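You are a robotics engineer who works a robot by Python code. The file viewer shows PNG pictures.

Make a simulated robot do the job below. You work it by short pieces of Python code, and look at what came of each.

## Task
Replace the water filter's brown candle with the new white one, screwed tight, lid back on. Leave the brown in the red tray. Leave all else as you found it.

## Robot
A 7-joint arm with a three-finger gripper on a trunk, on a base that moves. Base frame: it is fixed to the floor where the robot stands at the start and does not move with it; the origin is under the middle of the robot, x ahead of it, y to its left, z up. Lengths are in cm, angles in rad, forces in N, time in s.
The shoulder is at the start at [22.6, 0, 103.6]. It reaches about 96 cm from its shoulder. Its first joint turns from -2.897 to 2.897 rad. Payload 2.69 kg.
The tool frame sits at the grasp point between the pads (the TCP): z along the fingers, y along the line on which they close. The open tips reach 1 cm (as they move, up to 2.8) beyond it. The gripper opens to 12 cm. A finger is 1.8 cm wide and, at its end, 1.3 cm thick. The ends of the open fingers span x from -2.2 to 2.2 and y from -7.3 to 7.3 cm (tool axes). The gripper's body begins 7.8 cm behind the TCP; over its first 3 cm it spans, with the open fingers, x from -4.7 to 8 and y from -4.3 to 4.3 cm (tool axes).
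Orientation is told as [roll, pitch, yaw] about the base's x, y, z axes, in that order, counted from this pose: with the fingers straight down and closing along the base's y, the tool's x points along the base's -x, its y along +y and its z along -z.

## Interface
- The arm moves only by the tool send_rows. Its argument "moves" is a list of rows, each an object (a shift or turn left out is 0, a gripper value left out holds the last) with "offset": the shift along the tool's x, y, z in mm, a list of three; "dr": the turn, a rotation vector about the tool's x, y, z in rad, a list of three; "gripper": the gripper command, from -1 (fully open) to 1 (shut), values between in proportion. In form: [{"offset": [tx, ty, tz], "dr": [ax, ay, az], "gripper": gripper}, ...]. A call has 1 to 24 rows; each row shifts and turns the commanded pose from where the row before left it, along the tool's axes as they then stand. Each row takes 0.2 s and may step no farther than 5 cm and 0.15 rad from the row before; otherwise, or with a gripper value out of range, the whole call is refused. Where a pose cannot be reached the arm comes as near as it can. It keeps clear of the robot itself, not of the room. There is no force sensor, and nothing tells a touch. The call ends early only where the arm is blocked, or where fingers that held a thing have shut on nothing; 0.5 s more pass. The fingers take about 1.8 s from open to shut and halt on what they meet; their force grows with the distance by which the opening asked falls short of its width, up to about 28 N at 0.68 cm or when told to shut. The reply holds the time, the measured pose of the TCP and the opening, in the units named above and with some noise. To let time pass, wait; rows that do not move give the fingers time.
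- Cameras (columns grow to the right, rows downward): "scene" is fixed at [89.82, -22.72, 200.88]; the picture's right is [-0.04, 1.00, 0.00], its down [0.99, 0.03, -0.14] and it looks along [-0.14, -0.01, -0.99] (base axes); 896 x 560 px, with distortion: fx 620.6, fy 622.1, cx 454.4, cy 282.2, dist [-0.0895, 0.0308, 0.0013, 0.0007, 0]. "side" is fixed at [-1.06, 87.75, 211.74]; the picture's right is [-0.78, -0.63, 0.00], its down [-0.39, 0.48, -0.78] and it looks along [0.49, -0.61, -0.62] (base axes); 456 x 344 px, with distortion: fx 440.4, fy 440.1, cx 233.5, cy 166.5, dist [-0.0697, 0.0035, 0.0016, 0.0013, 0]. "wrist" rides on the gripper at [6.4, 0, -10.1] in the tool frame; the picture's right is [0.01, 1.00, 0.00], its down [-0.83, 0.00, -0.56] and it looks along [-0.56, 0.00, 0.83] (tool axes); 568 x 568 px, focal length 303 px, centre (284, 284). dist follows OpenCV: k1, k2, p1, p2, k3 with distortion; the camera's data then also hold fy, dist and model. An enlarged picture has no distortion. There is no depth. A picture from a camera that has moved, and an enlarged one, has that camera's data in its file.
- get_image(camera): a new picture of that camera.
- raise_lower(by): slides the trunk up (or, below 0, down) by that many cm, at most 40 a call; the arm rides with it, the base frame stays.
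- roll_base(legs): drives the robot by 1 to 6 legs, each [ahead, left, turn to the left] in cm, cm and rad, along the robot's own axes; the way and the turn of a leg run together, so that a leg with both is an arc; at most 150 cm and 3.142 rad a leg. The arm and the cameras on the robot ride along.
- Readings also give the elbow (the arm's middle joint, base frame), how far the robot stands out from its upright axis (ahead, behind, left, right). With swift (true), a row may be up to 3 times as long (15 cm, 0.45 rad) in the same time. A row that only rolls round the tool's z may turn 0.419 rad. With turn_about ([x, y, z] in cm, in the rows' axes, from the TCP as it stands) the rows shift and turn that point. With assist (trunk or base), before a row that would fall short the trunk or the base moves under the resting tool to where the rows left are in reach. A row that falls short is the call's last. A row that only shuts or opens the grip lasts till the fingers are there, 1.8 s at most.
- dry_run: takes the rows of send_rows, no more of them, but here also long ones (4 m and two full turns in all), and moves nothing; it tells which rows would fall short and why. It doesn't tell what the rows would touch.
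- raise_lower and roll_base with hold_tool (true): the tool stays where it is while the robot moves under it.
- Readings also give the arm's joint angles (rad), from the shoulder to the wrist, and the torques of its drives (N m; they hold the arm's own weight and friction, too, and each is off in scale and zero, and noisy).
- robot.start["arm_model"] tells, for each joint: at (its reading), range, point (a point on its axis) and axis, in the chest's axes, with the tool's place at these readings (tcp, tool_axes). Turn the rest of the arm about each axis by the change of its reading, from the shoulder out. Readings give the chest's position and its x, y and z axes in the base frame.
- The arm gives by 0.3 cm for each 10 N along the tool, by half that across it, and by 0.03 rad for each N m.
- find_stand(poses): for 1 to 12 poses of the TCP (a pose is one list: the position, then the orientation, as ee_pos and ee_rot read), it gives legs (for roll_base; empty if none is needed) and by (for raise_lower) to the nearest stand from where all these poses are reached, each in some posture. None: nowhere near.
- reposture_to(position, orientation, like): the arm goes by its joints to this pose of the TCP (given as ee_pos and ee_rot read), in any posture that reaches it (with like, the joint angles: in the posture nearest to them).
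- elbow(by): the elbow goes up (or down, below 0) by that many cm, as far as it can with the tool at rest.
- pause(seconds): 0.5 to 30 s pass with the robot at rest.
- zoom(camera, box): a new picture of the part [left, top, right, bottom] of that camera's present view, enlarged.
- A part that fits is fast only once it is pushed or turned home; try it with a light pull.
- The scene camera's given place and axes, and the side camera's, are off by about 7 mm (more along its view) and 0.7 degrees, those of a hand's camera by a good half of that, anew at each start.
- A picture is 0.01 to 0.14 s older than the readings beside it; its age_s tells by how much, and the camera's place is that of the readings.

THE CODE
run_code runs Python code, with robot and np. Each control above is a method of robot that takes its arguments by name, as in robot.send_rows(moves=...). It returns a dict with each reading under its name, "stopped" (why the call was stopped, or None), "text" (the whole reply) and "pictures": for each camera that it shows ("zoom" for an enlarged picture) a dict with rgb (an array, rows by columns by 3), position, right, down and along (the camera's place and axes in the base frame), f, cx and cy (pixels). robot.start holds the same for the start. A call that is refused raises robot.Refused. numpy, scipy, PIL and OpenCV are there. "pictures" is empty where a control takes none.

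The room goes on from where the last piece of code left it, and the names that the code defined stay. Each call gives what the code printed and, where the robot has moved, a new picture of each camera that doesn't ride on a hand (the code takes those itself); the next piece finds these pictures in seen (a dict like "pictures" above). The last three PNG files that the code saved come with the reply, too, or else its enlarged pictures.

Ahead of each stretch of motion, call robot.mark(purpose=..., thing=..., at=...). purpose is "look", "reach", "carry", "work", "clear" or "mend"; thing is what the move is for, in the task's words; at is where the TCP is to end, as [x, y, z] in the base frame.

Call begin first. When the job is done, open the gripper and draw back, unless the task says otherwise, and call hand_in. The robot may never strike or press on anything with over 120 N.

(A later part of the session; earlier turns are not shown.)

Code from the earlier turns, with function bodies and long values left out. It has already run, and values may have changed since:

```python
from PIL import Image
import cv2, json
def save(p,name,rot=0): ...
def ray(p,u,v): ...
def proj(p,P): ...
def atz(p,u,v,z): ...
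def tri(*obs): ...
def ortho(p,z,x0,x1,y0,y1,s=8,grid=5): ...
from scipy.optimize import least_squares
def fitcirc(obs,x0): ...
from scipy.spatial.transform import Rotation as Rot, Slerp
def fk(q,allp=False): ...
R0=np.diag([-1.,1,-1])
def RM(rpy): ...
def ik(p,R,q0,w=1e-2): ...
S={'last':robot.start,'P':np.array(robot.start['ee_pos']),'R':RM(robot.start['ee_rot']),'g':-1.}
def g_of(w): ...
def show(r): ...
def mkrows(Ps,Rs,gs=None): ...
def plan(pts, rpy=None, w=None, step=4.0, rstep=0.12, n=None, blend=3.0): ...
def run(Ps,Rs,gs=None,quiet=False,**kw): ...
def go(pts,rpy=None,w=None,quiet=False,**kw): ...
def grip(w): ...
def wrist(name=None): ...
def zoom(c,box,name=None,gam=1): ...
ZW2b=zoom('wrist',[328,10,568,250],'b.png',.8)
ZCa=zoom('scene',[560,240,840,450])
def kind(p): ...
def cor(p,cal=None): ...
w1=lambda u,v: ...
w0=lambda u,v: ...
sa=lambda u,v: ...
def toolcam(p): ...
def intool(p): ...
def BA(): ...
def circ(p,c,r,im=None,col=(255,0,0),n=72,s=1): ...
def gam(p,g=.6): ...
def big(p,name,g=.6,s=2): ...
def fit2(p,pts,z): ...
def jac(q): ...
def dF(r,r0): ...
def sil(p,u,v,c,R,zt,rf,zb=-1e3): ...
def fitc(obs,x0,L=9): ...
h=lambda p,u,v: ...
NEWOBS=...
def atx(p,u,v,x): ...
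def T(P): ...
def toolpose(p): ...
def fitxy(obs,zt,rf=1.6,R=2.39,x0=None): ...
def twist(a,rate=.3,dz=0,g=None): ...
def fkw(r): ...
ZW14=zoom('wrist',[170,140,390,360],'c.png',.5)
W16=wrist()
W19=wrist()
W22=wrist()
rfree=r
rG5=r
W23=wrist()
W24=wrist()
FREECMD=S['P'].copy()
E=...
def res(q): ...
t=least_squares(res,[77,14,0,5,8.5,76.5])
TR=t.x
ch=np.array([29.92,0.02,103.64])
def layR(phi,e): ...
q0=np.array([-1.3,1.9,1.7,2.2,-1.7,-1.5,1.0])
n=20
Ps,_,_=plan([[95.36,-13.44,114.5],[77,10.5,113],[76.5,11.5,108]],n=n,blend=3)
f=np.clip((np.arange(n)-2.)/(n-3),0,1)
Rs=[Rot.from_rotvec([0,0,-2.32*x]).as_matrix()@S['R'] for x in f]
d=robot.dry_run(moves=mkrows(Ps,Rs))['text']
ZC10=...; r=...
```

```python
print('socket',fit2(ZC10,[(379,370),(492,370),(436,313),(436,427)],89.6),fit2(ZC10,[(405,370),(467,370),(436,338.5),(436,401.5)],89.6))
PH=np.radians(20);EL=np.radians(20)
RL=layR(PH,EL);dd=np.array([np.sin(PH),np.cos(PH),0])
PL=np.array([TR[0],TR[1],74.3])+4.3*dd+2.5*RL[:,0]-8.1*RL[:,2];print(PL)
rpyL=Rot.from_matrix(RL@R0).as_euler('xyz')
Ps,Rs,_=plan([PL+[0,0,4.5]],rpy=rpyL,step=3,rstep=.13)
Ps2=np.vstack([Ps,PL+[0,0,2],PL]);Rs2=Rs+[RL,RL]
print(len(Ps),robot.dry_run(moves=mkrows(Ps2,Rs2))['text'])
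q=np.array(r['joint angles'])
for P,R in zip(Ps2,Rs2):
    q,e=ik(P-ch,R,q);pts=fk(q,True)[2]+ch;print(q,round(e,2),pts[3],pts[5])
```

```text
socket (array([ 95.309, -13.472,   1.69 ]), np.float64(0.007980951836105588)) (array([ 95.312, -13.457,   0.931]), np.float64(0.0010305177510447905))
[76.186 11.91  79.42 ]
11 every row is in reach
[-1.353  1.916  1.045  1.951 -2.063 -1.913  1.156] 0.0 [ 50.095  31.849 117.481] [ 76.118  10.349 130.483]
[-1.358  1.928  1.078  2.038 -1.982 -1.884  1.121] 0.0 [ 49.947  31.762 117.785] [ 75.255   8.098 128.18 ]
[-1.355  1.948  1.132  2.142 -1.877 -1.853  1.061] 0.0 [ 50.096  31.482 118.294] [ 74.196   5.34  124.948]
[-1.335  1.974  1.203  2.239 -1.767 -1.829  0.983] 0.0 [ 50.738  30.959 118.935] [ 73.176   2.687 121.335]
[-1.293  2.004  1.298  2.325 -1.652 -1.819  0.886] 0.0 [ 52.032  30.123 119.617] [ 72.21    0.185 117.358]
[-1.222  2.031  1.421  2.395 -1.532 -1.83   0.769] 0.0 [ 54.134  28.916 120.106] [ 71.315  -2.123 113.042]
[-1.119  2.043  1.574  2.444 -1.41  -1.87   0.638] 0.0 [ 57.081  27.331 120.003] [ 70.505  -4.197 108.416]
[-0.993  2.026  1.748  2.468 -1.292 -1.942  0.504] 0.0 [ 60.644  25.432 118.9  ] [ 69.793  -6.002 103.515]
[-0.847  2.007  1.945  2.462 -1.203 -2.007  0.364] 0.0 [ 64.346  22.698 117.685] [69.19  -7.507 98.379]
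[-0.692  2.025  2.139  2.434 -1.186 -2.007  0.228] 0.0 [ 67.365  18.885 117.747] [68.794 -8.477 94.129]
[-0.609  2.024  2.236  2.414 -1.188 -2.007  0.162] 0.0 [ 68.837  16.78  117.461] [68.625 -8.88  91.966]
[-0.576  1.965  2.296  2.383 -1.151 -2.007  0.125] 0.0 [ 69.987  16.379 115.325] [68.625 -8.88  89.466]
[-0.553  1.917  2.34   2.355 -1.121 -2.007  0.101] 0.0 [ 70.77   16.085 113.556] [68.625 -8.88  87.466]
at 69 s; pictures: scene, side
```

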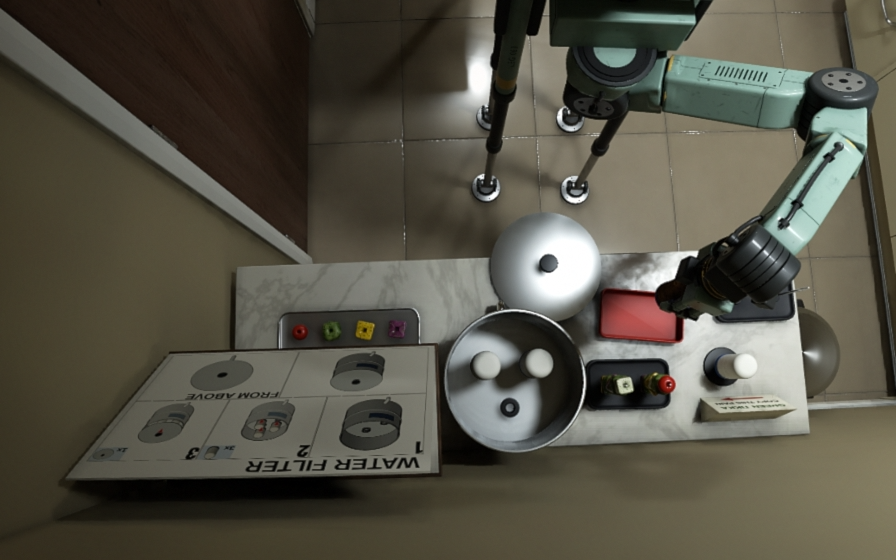

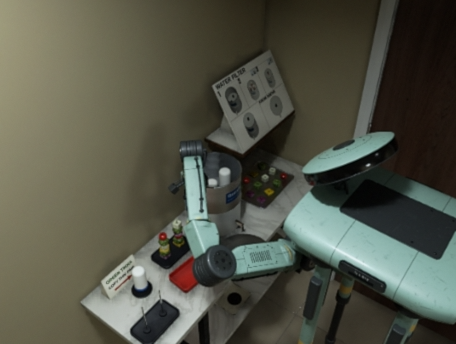

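```python
Ps,Rs,_=plan([PL+[0,0,3.5]],rpy=rpyL,step=3,rstep=.11)
r=run(Ps,Rs);rA=r;print(r['elbow'])
ZC11=zoom('scene',[500,220,710,360],'a.png',.6)
ZS12=zoom('side',[160,215,260,300]);big(ZS12,'b.png',.6)
W26=wrist();Image.fromarray(gam(W26)).save('c.png')
```

```text
{'stopped': None, 't': 72.0, 'ee_pos': [76.21, 11.83, 82.94], 'ee_rot': [0.004, 1.224, -1.919], 'width': 4.86, 'joint angles': [-0.588, 1.998, 2.262, 2.4, -1.171, -2.009, 0.145], 'joint torques': [-0.62, 16.06, -6.09, -0.38, 0.09, -2.02, -0.24], 'chest position': [29.96, 0.1, 103.64]}
cmd [76.186 11.91  82.92 ]
[69.1, 16.37, 116.46]
at 72 s; pictures: scene, side, a.png, b.png, c.png
```

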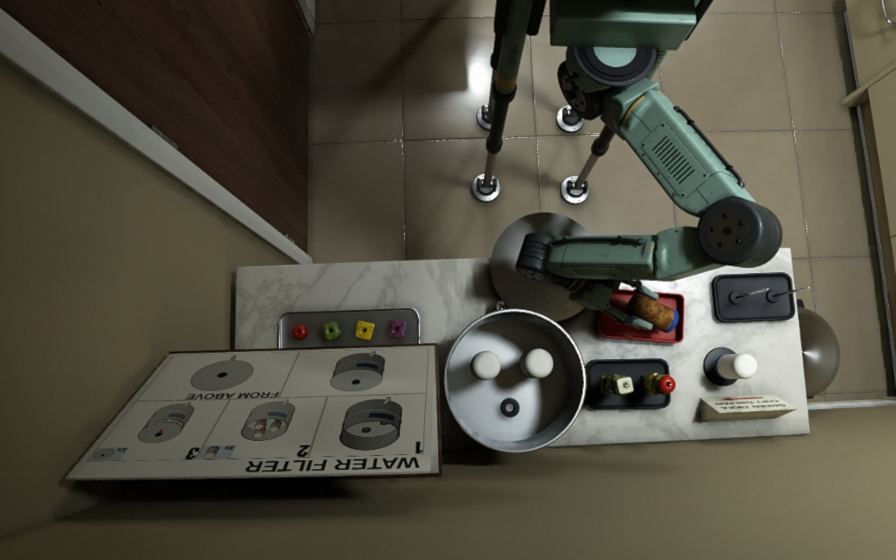

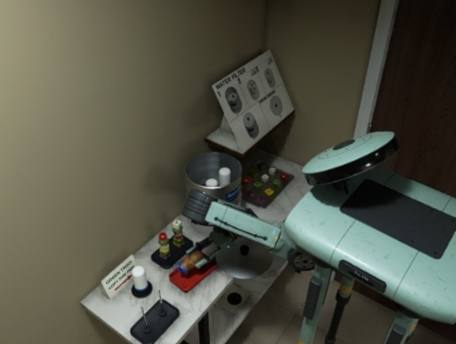

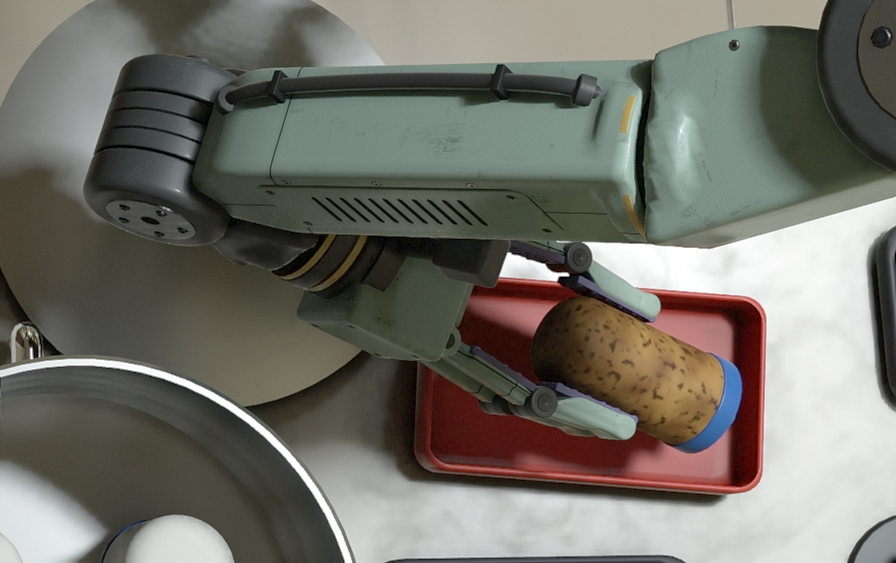

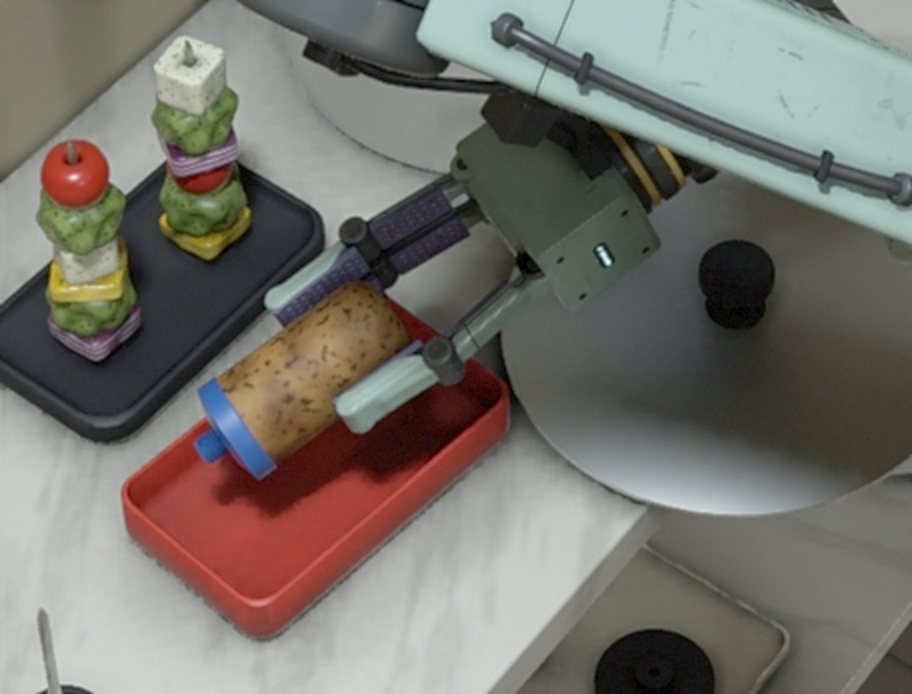

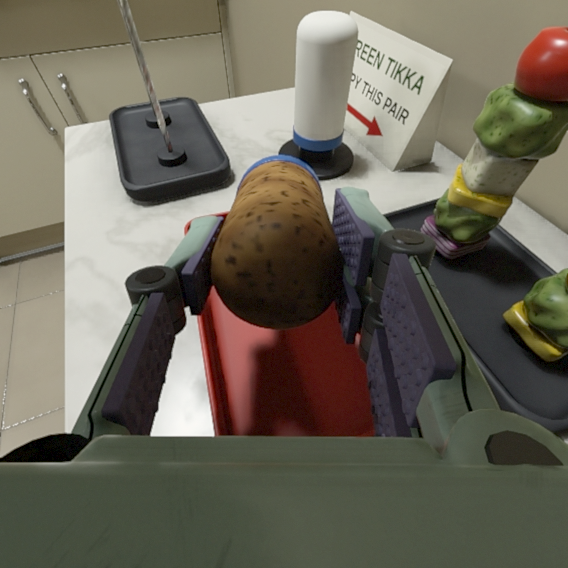

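```python
ZW26=zoom('wrist',[225,0,415,190],'c.png',.6)
Pm=np.array(r['ee_pos']);Rm=RM(r['ee_rot'])
for t in [[0,0,7.9],[0,0,9.2],[0,0,9.6],[0,-2.5,7.9],[0,2.5,7.9],[0,0,-1.9]]:
    print(t,2*proj(cor(ZS12),Pm+Rm@np.array(t)),proj(cor(ZC11),Pm+Rm@np.array(t)))
PL2=PL+[-.1,-.2,0]
r=go([PL2+[0,0,.1]],step=1.5);print(dF(r,rA))
ZS13=zoom('side',[160,215,260,300]);big(ZS13,'b.png',.6)
W27=wrist();Image.fromarray(gam(W27)).save('a.png')
```

```text
[0, 0, 7.9] [217.808 436.926] [710.036 414.546]
[0, 0, 9.2] [194.228 453.965] [730.531 424.442]
[0, 0, 9.6] [186.96  459.217] [736.813 427.475]
[0, -2.5, 7.9] [241.606 475.221] [726.367 367.395]
[0, 2.5, 7.9] [194.493 399.409] [693.612 461.962]
[0, 0, -1.9] [393.534 309.946] [551.45  337.973]
{'stopped': None, 't': 73.2, 'ee_pos': [76.25, 11.8, 79.41], 'ee_rot': [0.002, 1.222, -1.921], 'width': 4.86, 'joint angles': [-0.555, 1.911, 2.332, 2.353, -1.115, -2.016, 0.108], 'joint torques': [-0.61, 16.27, -6.15, 1.31, 0.13, -2.16, -0.21], 'chest position': [29.97, 0.09, 103.62]}
cmd [76.086 11.71  79.52 ]
[-1.482 -1.996  1.421]
at 73 s; pictures: scene, side, c.png, b.png, a.png
```

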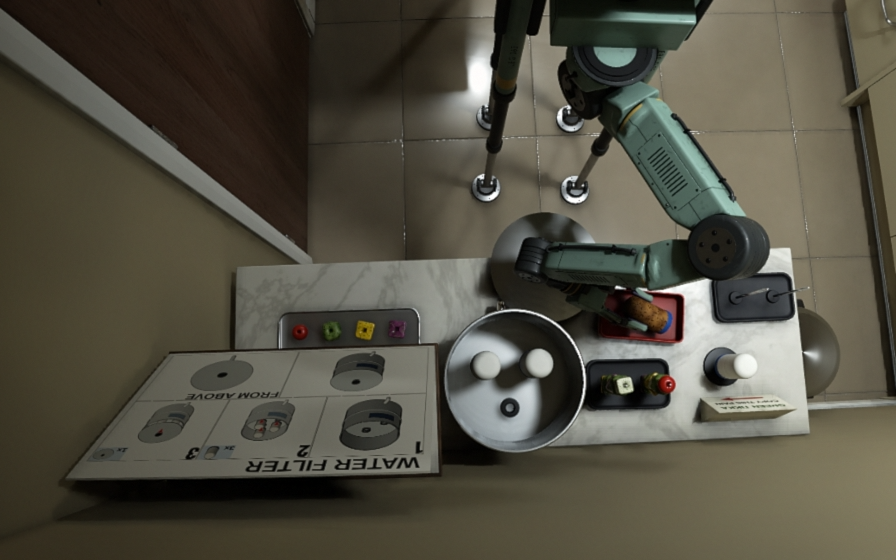

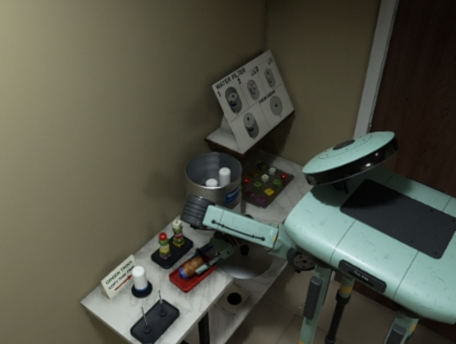

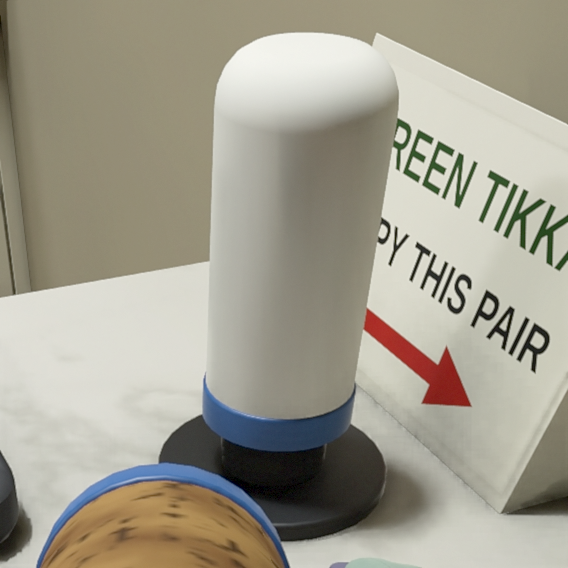

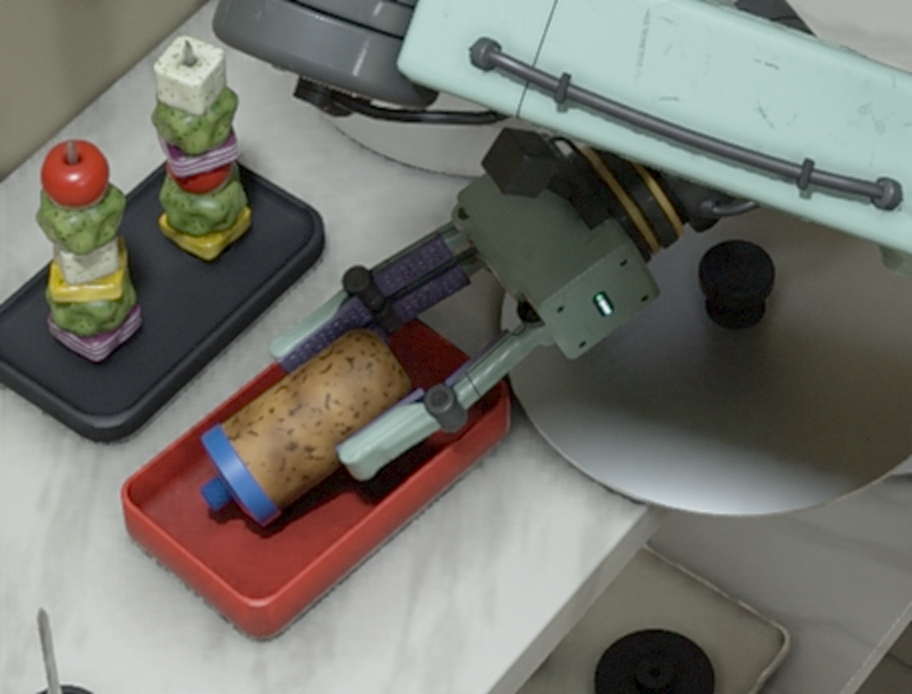

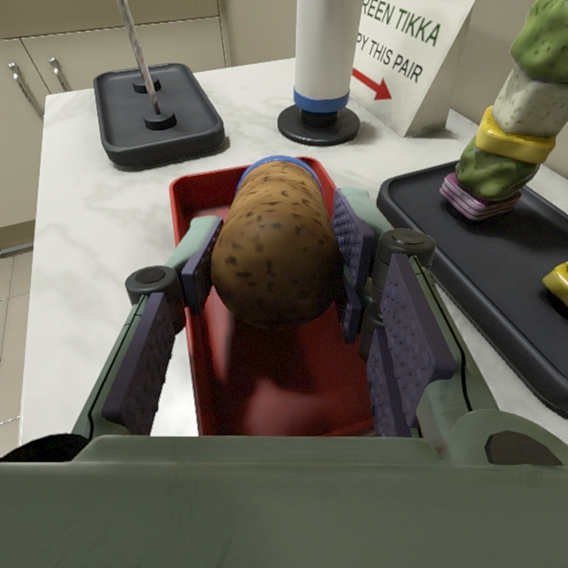

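```python
rB=r
r=go([S['P']+[0,0,-.3]],n=1);print(dF(r,rB))
robot.mark(purpose='clear',thing='brown candle',at=[76.1,11.7,88])
r=grip(5.8)
ZS14=zoom('side',[160,215,260,300]);big(ZS14,'b.png',.6)
W28=wrist();Image.fromarray(gam(W28)).save('a.png')
N26=[(ZW26,300,32.5),(ZW26,214,115),(ZW26,399,100),(ZW26,207,360),(ZW26,359,360),(ZW26,232,57),(ZW26,385,58),(ZW26,211,220),(ZW26,381,220)]
print(fitc(NEWOBS+N26*2,[87,31,2.35,86,1.2]))
print(fitxy(N26,85.8,x0=[87,31.6]))
```

```text
{'stopped': None, 't': 73.8, 'ee_pos': [76.15, 11.78, 79.22], 'ee_rot': [0.0, 1.223, -1.922], 'width': 4.86, 'joint angles': [-0.552, 1.902, 2.335, 2.351, -1.114, -2.019, 0.101], 'joint torques': [-0.63, 17.23, -5.81, 0.15, 0.14, -2.06, -0.14], 'chest position': [29.97, 0.09, 103.62]}
cmd [76.086 11.71  79.22 ]
[ 1.479  2.119 -1.074]
{'stopped': None, 't': 74.3, 'ee_pos': [76.16, 11.79, 79.24], 'ee_rot': [0.001, 1.223, -1.922], 'width': 5.78, 'joint angles': [-0.552, 1.902, 2.335, 2.351, -1.114, -2.019, 0.103], 'joint torques': [0.18, 15.53, -5.4, 1.05, 0.09, -1.72, -0.28], 'chest position': [29.96, 0.09, 103.63]}
(array([87.18 , 31.502,  2.384, 85.81 ,  1.47 ]), array([ 0.088,  0.244, -0.227, -0.119, -0.12 ,  0.13 , -0.094,  0.194,
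       -0.273, -0.094,  0.006, -0.132, -0.083,  0.127, -0.154,  0.107,
       -0.084, -0.001, -0.097,  0.148, -0.106,  0.127,  0.018,  0.14 ,
       -0.101,  0.114, -0.001, -0.097,  0.148, -0.106,  0.127,  0.018,
        0.14 , -0.101,  0.114,  0.027]))
(array([87.445, 31.781]), array([-0.035,  0.039,  0.072,  0.029,  0.039,  0.115,  0.079,  0.035,
        0.025]))
at 75 s; pictures: scene, side, b.png, a.png
```

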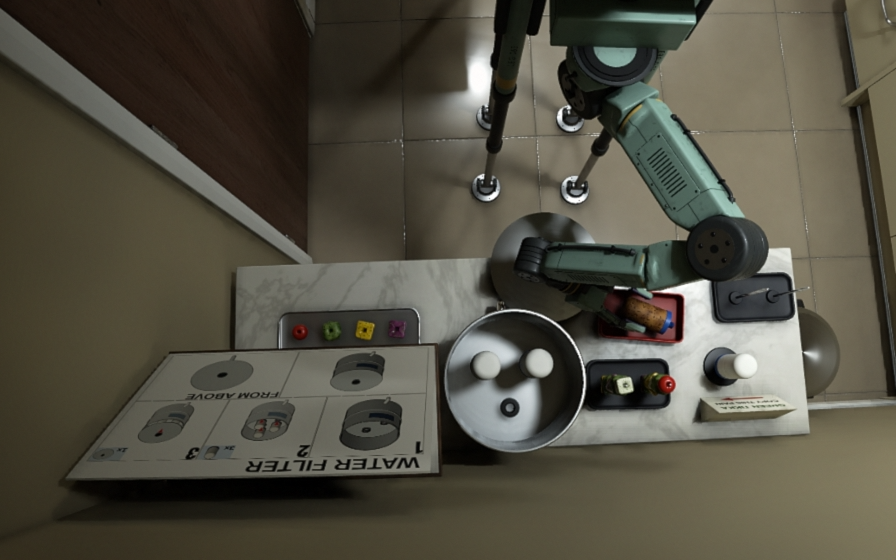

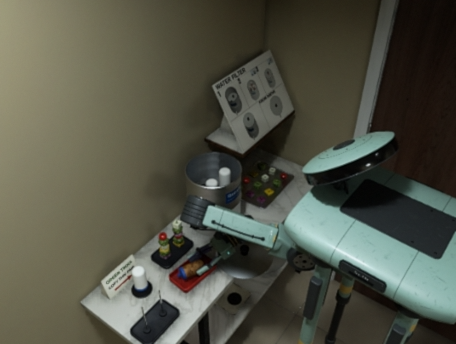

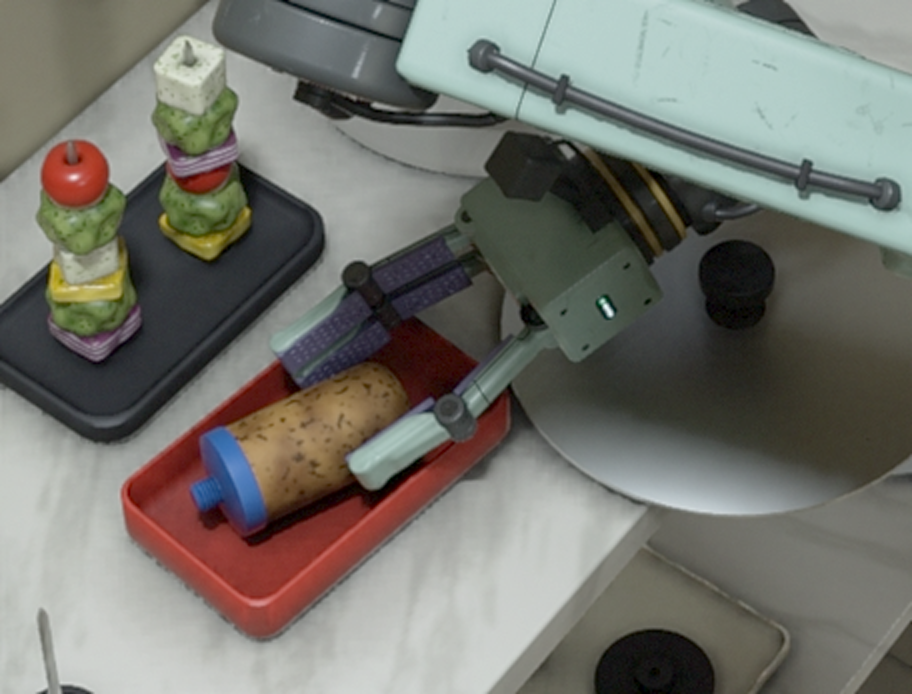

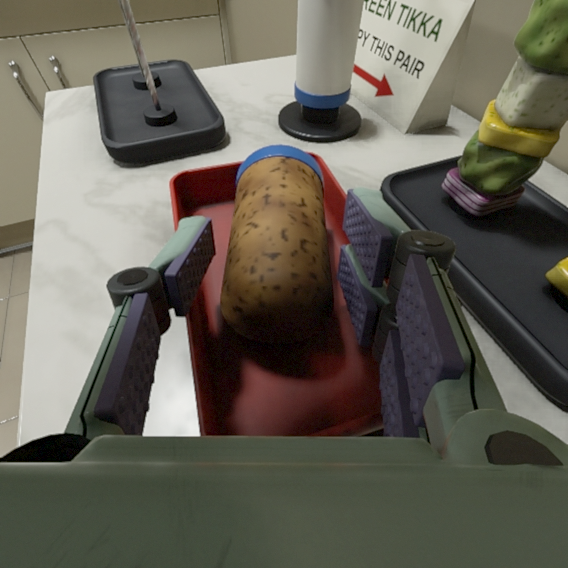

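```python
SPH=[([0,0,-23.5],6),([0,0,-17],4),([0,2,-10.5],4.5),([0,-2,-10.5],4.5),([-3.3,0,-11],2.8),([7.8,0,-11],2.2),([0,-3.7,1.8],1.5),([1.3,3.7,1.8],1.5),([-1.3,3.7,1.8],1.5),([0,-4,-2.5],1.6),([1.3,4,-2.5],1.6),([-1.3,4,-2.5],1.6)]
CYL={'filter':(90.3,-13.7,11.5,102),'knob':(67.3,-5.1,1.9,79.1),'f1':(90.6,15.5,2.2,89.2),'f2':(91,7.5,2.2,89.2),'s1':(72.8,34.3,.3,89.3),'s2':(72.3,42.3,.3,89.3),'new':(87.1,31.55,2.4,85.8)}
def clear(Ps,Rs,extra=[]):
    out={}
    for k,(x,y,rr,zt) in CYL.items():
        m=[]
        for P,R in zip(Ps,Rs):
            for c,s in SPH+extra:
                X=P+R@np.array(c);a=np.hypot(X[0]-x,X[1]-y)-rr;b=X[2]-zt
                m.append(np.hypot(max(a,0),max(b,0))+min(max(a,b),0)-s)
        out[k]=round(float(min(m)),1)
    return out
NW=np.array([87.1,31.58])
n=21
Ps,_,gs=plan([[76.1,11.7,87],[80,21,98],[*NW,97],[*NW,91.5]],n=n,w=6.4,blend=5)
i=np.arange(n)
fe=np.clip((i-1)/12.,0,1);fy=np.interp(i,[4,13,20],[0,.49,1])
Rs=[layR(PH*(1-y)+(-np.pi/2)*y,EL+(np.pi/2-EL)*e) for e,y in zip(fe,fy)]
rows=mkrows(Ps,Rs,gs);print(max(np.linalg.norm(x['dr']) for x in rows),Rs[-1],clear(Ps,Rs))
gs=[g_of(5.8)]*4+[g_of(6.4)]*(n-4)
d=robot.dry_run(moves=rows)['text'];print(d)
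```

```text
0.1458823571912528 [[-1.  0. -0.]
 [ 0.  1.  0.]
 [ 0.  0. -1.]] {'filter': 3.7, 'knob': 3.0, 'f1': 5.3, 'f2': 7.4, 's1': 11.2, 's2': 13.4, 'new': 2.6}
every row is in reach
at 75 s; pictures: scene, side
```

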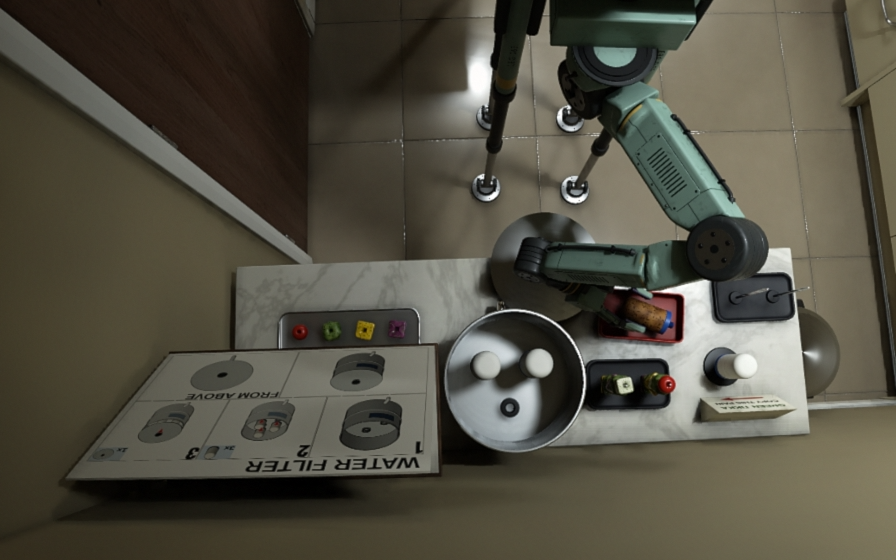

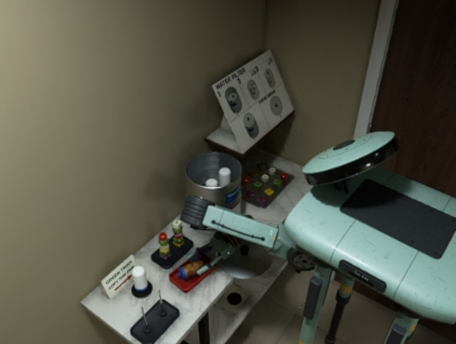

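```python
robot.mark(purpose='reach',thing='new white candle',at=[87.1,31.58,83.9])
r=run(Ps,Rs,gs)
W29=wrist();Image.fromarray(gam(W29,.8)).save('a.png');print(toolpose(W29),fkw(r))
ZW29=zoom('wrist',[190,110,380,300]);im=circ(ZW29,[*NW,84.4],2.39,gam(ZW29,1.3),n=24);Image.fromarray(im).save('b.png')
```

```text
{'stopped': None, 't': 79.5, 'ee_pos': [87.06, 31.51, 91.37], 'ee_rot': [0.002, 0.001, -0.002], 'width': 6.34, 'joint angles': [-1.344, 1.848, 1.578, 1.48, -1.847, -1.59, -0.134], 'joint torques': [-0.49, 19.88, -10.5, -2.74, 0.02, -0.25, -0.19], 'chest position': [29.8, 0.05, 103.6]}
cmd [87.1  31.58 91.5 ]
(array([86.969, 31.52 , 91.4  ]), array([-0.001,  0.003, -0.003])) [87.219 31.422 91.538]
at 79 s; pictures: scene, side, a.png, b.png
```

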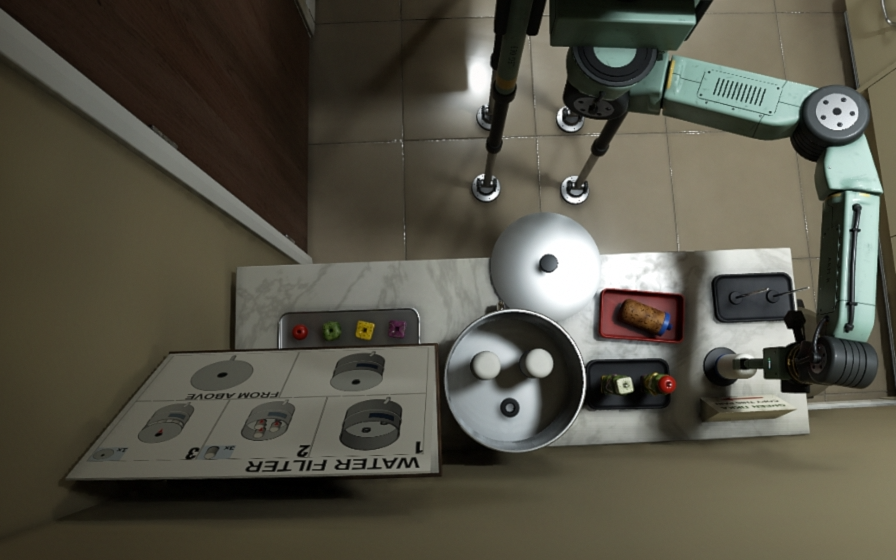

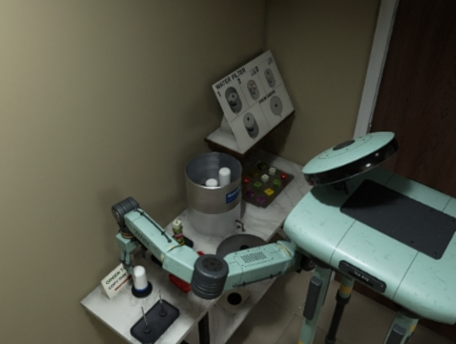

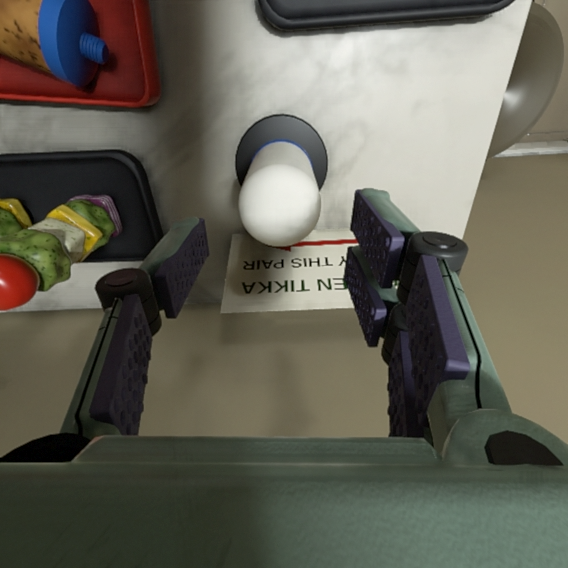

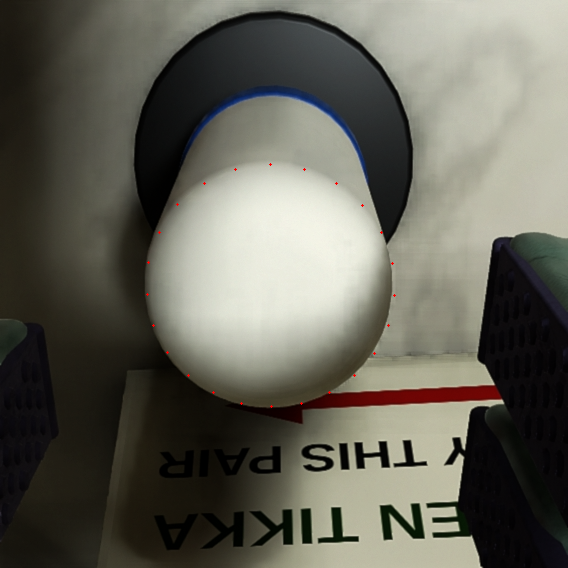

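```python
r=go([[87.18,31.6,84.0]],rpy=[0,-.001,0],step=2.5);rfree=r
W30=wrist();print(toolpose(W30))
ZW30=zoom('wrist',[170,140,390,360])
Image.fromarray(np.hstack([gam(ZW30,1.1),gam(ZW14,.5),(gam(ZW30,1.1)//2+gam(ZW14,.5)//2)])).save('a.png')
```

```text
{'stopped': None, 't': 80.9, 'ee_pos': [87.41, 31.48, 84.05], 'ee_rot': [0.002, 0.001, -0.002], 'width': 6.34, 'joint angles': [-1.34, 1.759, 1.665, 1.518, -1.765, -1.491, -0.157], 'joint torques': [-0.57, 19.85, -11.58, -1.46, 0.09, -0.11, -0.18], 'chest position': [30.07, 0.06, 103.57]}
cmd [87.18 31.6  84.  ]
(array([87.236, 31.523, 84.141]), array([ 0.001,  0.001, -0.003]))
at 81 s; pictures: scene, side, a.png
```

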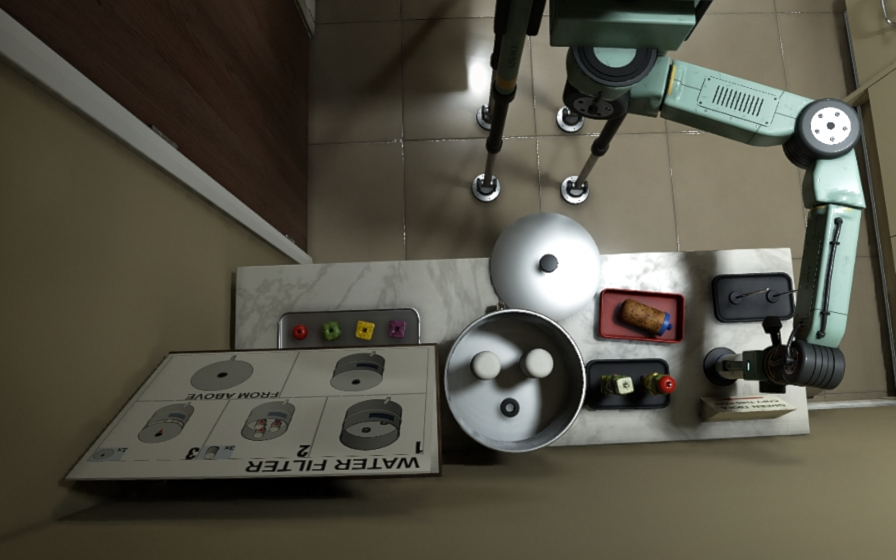

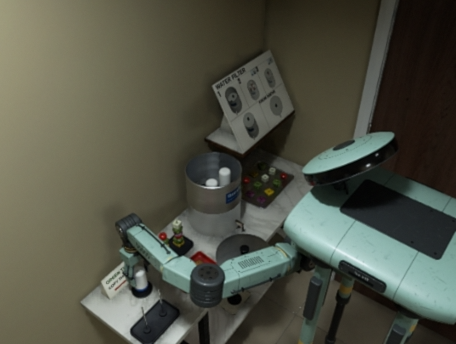

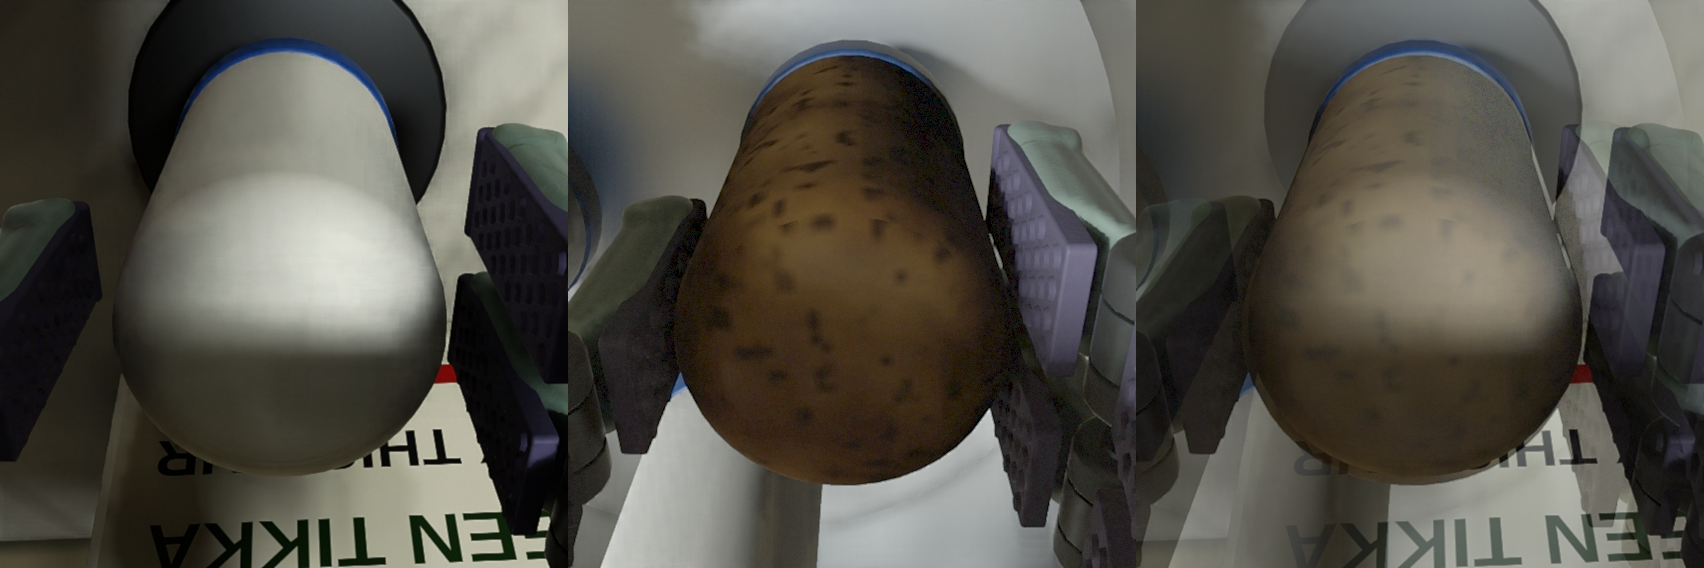

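```python
r=go([S['P']+[-.04,.04,-.1]],w=0,n=4);rG=r;print(dF(r,rfree))
ZW31=zoom('wrist',[170,140,390,360])
robot.mark(purpose='carry',thing='new white candle',at=[95.47,-13.42,98.4])
r=go([S['P']+[0,0,4]],n=3);print(dF(r,rG))
ZW32=zoom('wrist',[170,140,390,360])
Image.fromarray(np.hstack([gam(ZW31,1.1),gam(ZW32,1.1),(gam(ZW32,1.1)//2+gam(ZW14,.5)//2)])).save('a.png')
ZS15=zoom('side',[100,235,180,305]);big(ZS15,'b.png',.6)
```

```text
{'stopped': None, 't': 82.6, 'ee_pos': [87.34, 31.53, 84.12], 'ee_rot': [0.002, -0.006, -0.005], 'width': 4.87, 'joint angles': [-1.344, 1.756, 1.662, 1.52, -1.761, -1.487, -0.155], 'joint torques': [-0.83, 17.92, -9.25, -1.95, 0.49, -0.17, -0.16], 'chest position': [30.05, 0.04, 103.58]}
cmd [87.14 31.64 83.9 ]
[ 0.153  1.716 -5.457]
{'stopped': None, 't': 83.6, 'ee_pos': [87.14, 31.66, 87.95], 'ee_rot': [0.003, -0.006, -0.005], 'width': 4.87, 'joint angles': [-1.349, 1.794, 1.604, 1.51, -1.792, -1.546, -0.15], 'joint torques': [-0.23, 21.3, -11.76, -2.57, -0.01, -0.28, -0.27], 'chest position': [30.07, 0.07, 103.57]}
cmd [87.14 31.64 87.9 ]
[-0.86  -1.582  7.446]
at 84 s; pictures: scene, side, a.png, b.png
```

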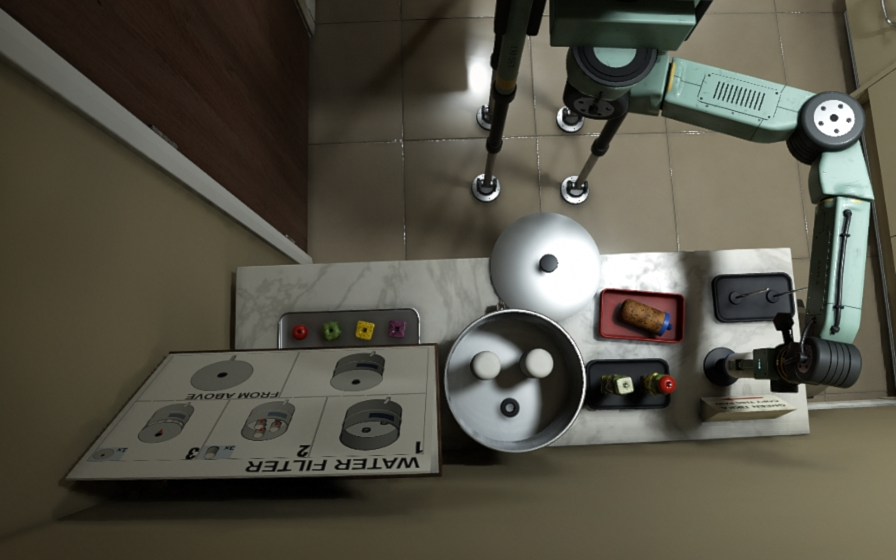

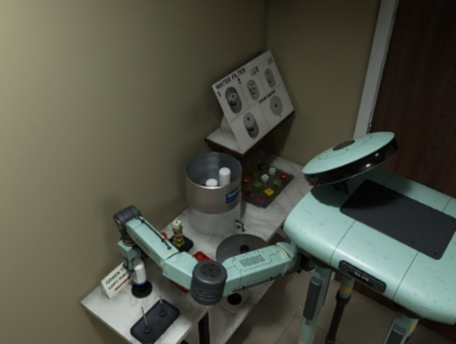

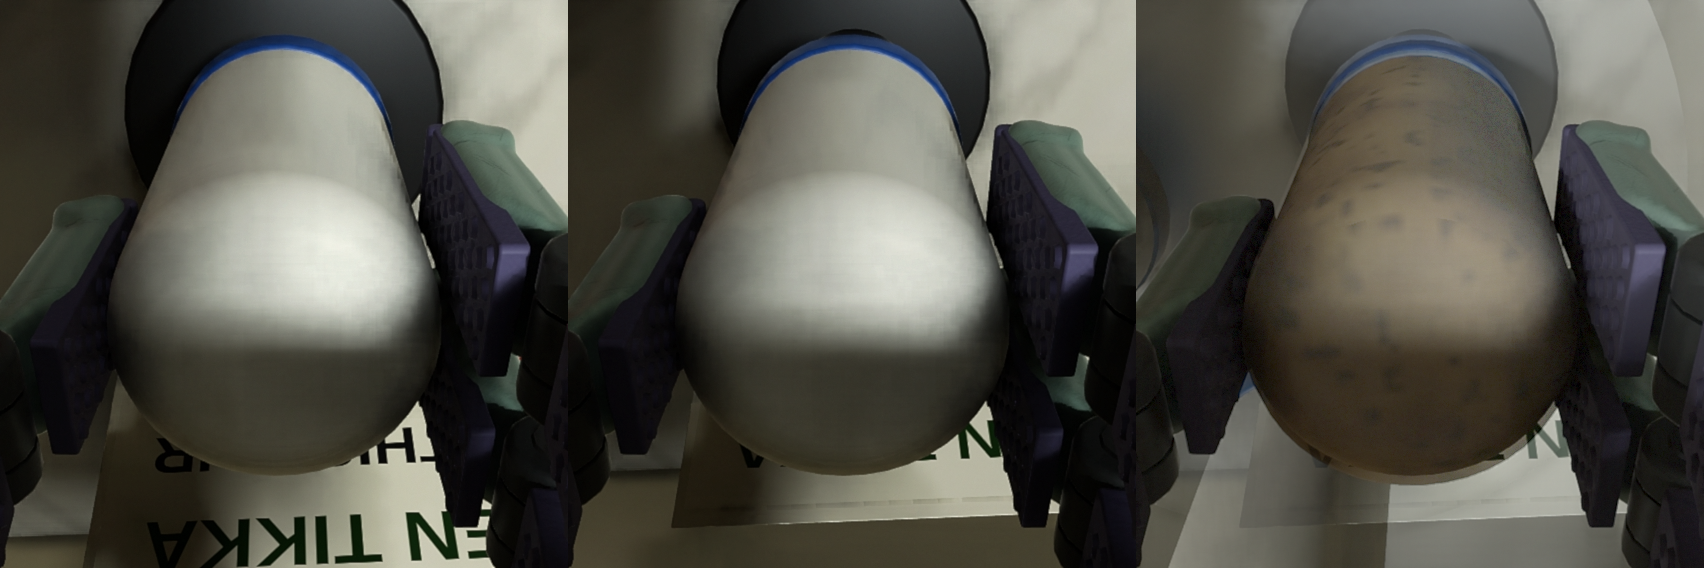

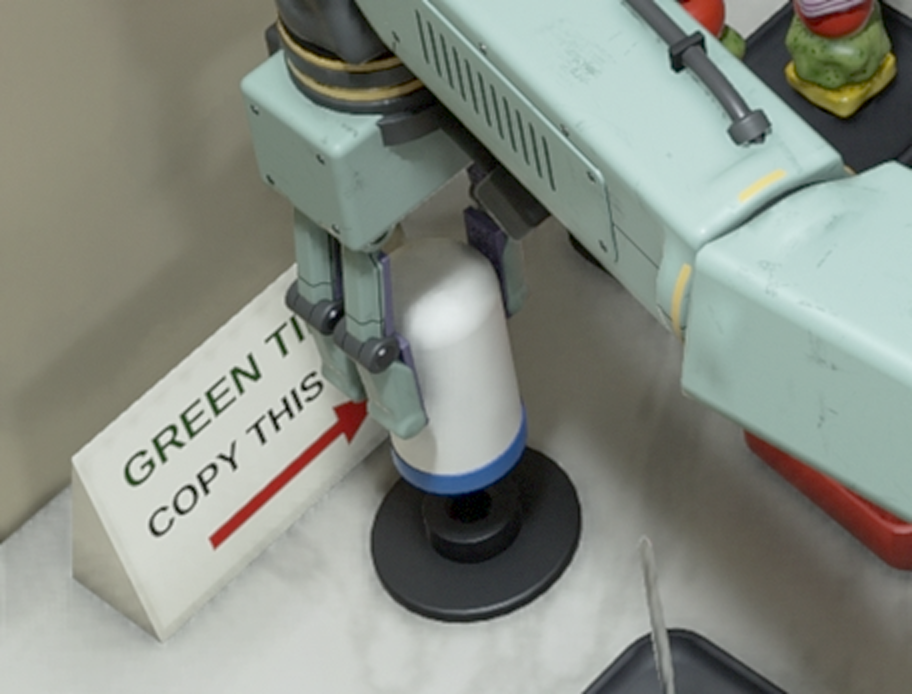

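```python
SK=np.array([95.49,-13.42]);YW=1.95
T_=SK-0.06*np.array([np.cos(YW+np.pi),np.sin(YW+np.pi)])
n=24
Ps,_,_=plan([[87.14,31.64,97],[88,14,114.5],[*T_,114.5],[*T_,107]],n=n,blend=4)
f=np.clip((np.arange(n)+1.)/(n-4),0,1)
Rs=[RM([0,0,YW*x]) for x in f]
print(Ps[-9:],clear(Ps,Rs,[([0,0,7],2.8)]))
Pd=np.array([[*T_,z] for z in [105,103,101.4,100.3]])
Ps,_,_=plan([[87.14,31.64,97],[88,14,114.5],[*T_,114.5],[*T_,100.3]],n=n,blend=4)
print(Ps[-10:],clear(Ps,Rs,[([0,0,7],2.8)]))
```

```text
[[ 91.35    1.725 114.5  ]
 [ 92.144  -1.185 114.5  ]
 [ 92.938  -4.095 114.5  ]
 [ 93.732  -7.005 114.5  ]
 [ 94.526  -9.915 114.488]
 [ 95.246 -12.55  113.442]
 [ 95.468 -13.364 110.62 ]
 [ 95.468 -13.364 108.207]
 [ 95.468 -13.364 107.   ]] {'filter': -4.8, 'knob': 31.7, 'f1': 8.0, 'f2': 13.5, 's1': 10.6, 's2': 13.0, 'new': -5.1}
[[ 91.658   0.596 114.5  ]
 [ 92.53   -2.599 114.5  ]
 [ 93.402  -5.793 114.5  ]
 [ 94.273  -8.988 114.5  ]
 [ 95.108 -12.044 113.786]
 [ 95.461 -13.339 110.895]
 [ 95.468 -13.364 107.585]
 [ 95.468 -13.364 104.274]
 [ 95.468 -13.364 101.625]
 [ 95.468 -13.364 100.3  ]] {'filter': -9.1, 'knob': 28.1, 'f1': 8.0, 'f2': 13.5, 's1': 10.6, 's2': 13.0, 'new': -5.1}
at 84 s; pictures: none, as the robot has not moved
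```

```python
d=robot.dry_run(moves=mkrows(Ps,Rs))['text'];print(d)
if 'every row' in d:
    r=run(Ps,Rs);rfree=r
    W33=wrist();print(toolpose(W33),fkw(r))
    Image.fromarray(np.hstack([gam(W33,.5),gam(W22,.5)])).save('a.png')
```

```text
every row is in reach
{'stopped': None, 't': 89.2, 'ee_pos': [95.57, -13.28, 100.69], 'ee_rot': [0.001, 0.0, 1.947], 'width': 4.87, 'joint angles': [-0.483, 1.986, 1.531, 1.339, -1.97, -1.702, -2.834], 'joint torques': [-0.51, 21.03, -10.97, -3.8, -0.1, -0.18, -0.12], 'chest position': [30.08, 0.06, 103.55]}
cmd [ 95.468 -13.364 100.3  ]
(array([ 95.646, -13.154, 100.609]), array([-0.001,  0.002,  1.947])) [ 95.509 -13.365 100.719]
at 89 s; pictures: scene, side, a.png
```

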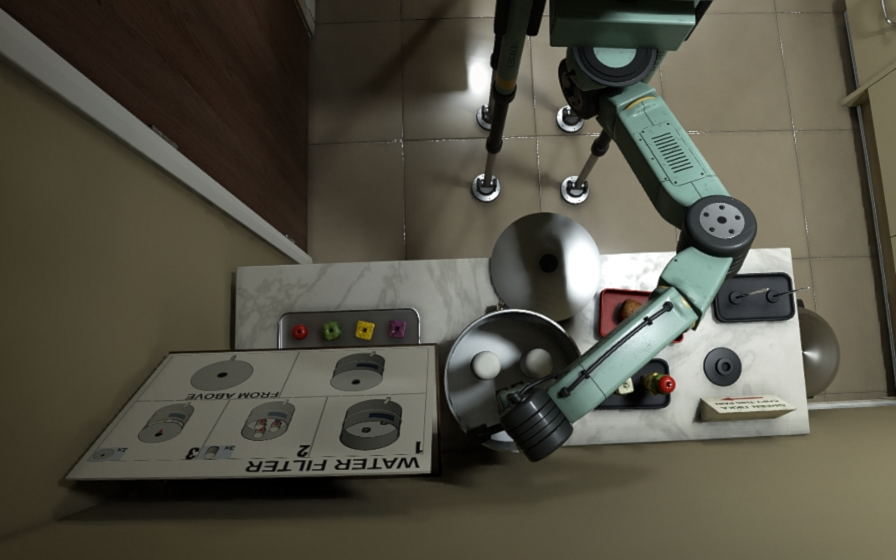

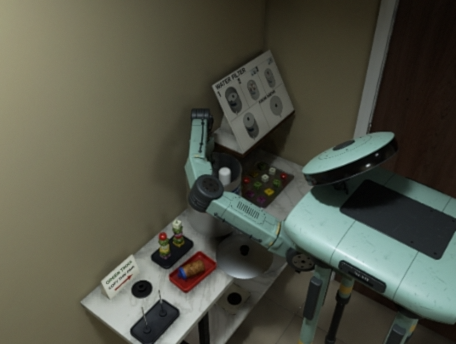

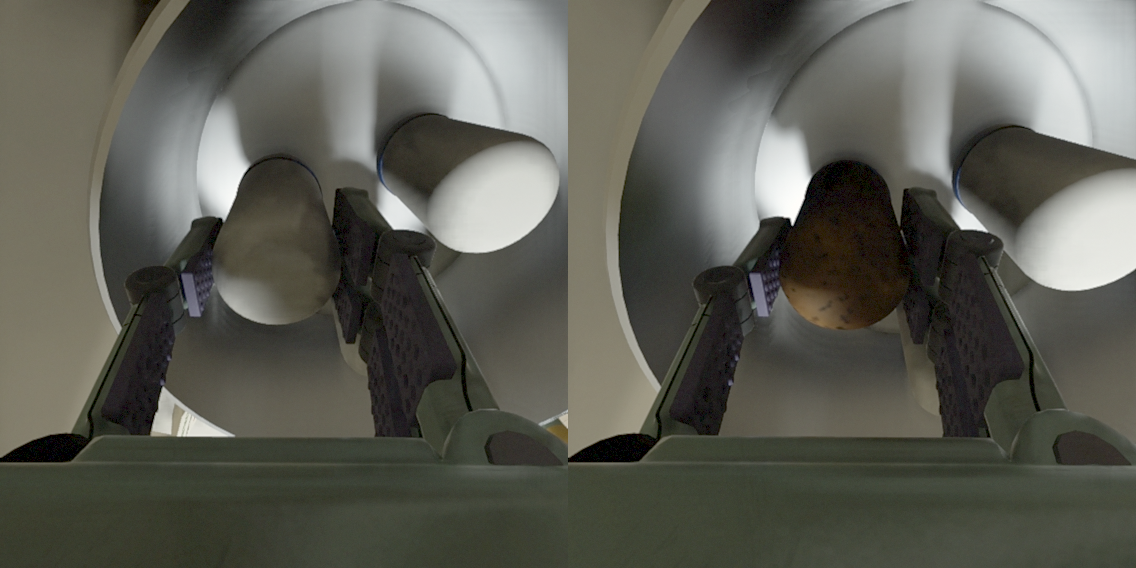

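```python
for q in [[-0.49,1.986,1.588,1.381,-1.981,-1.634,-2.868],[-0.487,2.014,1.618,1.375,-2.014,-1.616,-2.854],[-0.492,1.979,1.576,1.381,-1.972,-1.644,-2.871],r['joint angles']]:
    p,R=fk(q);print(p+ch,p+ch+R@[0,0,8.7])
def edgefit(p,c,R,angs,sign):
    g=cv2.GaussianBlur(p['rgb'].astype(np.float32).mean(2),(0,0),.8);pts=[]
    for a in np.radians(angs):
        rr=np.linspace(R-.5,R+.4,91);P=np.stack([c[0]+rr*np.cos(a),c[1]+rr*np.sin(a),np.full(91,c[2])],1)
        uv=proj(cor(p),P).astype(np.float32)
        if uv.min()<2 or uv[:,1].max()>400:continue
        v=cv2.remap(g,uv[None,:,0],uv[None,:,1],cv2.INTER_LINEAR)[0];d=sign*np.convolve(np.gradient(v),np.ones(9),'same');pts.append(P[5+np.argmax(d[5:-5]),:2])
    pts=np.array(pts);t=least_squares(lambda q:np.hypot(*(pts-q).T)-R,c[:2],loss='soft_l1',f_scale=.02);return t.x,len(pts),np.median(np.abs(t.fun))
for p in [W16,W19,W22,W33]:
    c=edgefit(p,[90.4,-13.7,101.7],10.8,np.arange(-50,5,1.5),1);print(c,toolpose(p)[0][:2]-c[0])
```

```text
[ 95.48  -13.584  98.16 ] [ 95.475 -13.561  89.46 ]
[ 95.502 -13.58   98.402] [ 95.487 -13.554  89.702]
[ 95.456 -13.494  98.282] [ 95.45  -13.468  89.582]
[ 95.509 -13.365 100.719] [ 95.486 -13.355  92.019]
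(array([ 90.679, -13.707]), 21, np.float64(0.002976331241239194)) [4.853 0.384]
(array([ 90.648, -13.846]), 21, np.float64(0.004508832667749374)) [4.839 0.479]
(array([ 90.674, -13.851]), 22, np.float64(0.004596539552552237)) [4.819 0.351]
(array([ 90.747, -13.777]), 23, np.float64(0.0042209681304861135)) [4.899 0.623]
at 89 s; pictures: none, as the robot has not moved
```

```python
S['P']=np.array([95.53,-13.22,100.68])
r=go([[95.49,-13.36,99.8],[95.49,-13.36,98.4]],n=5,blend=.3);print(dF(r,rfree),fkw(r))
W34=wrist();print(toolpose(W34));c=edgefit(W34,[90.4,-13.7,101.7],10.8,np.arange(-50,5,1.5),1);print(c,toolpose(W34)[0][:2]-c[0])
Image.fromarray(np.hstack([gam(W34,.5),gam(W22,.5)])).save('a.png')
```

```text
{'stopped': None, 't': 90.6, 'ee_pos': [95.46, -13.27, 98.6], 'ee_rot': [0.0, 0.0, 1.947], 'width': 4.87, 'joint angles': [-0.489, 1.965, 1.555, 1.372, -1.957, -1.663, -2.85], 'joint torques': [1.44, 14.89, -7.45, -1.05, -0.77, 0.31, -0.08], 'chest position': [29.84, 0.14, 103.67]}
cmd [ 95.49 -13.36  98.4 ]
[ -1.062  -3.487 -13.262] [ 95.534 -13.527  98.544]
(array([ 95.535, -13.29 ,  98.752]), array([-0.001,  0.001,  1.947]))
(array([ 90.748, -13.769]), 22, np.float64(0.003889367856150905)) [4.787 0.479]
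at 91 s; pictures: scene, side, a.png
```

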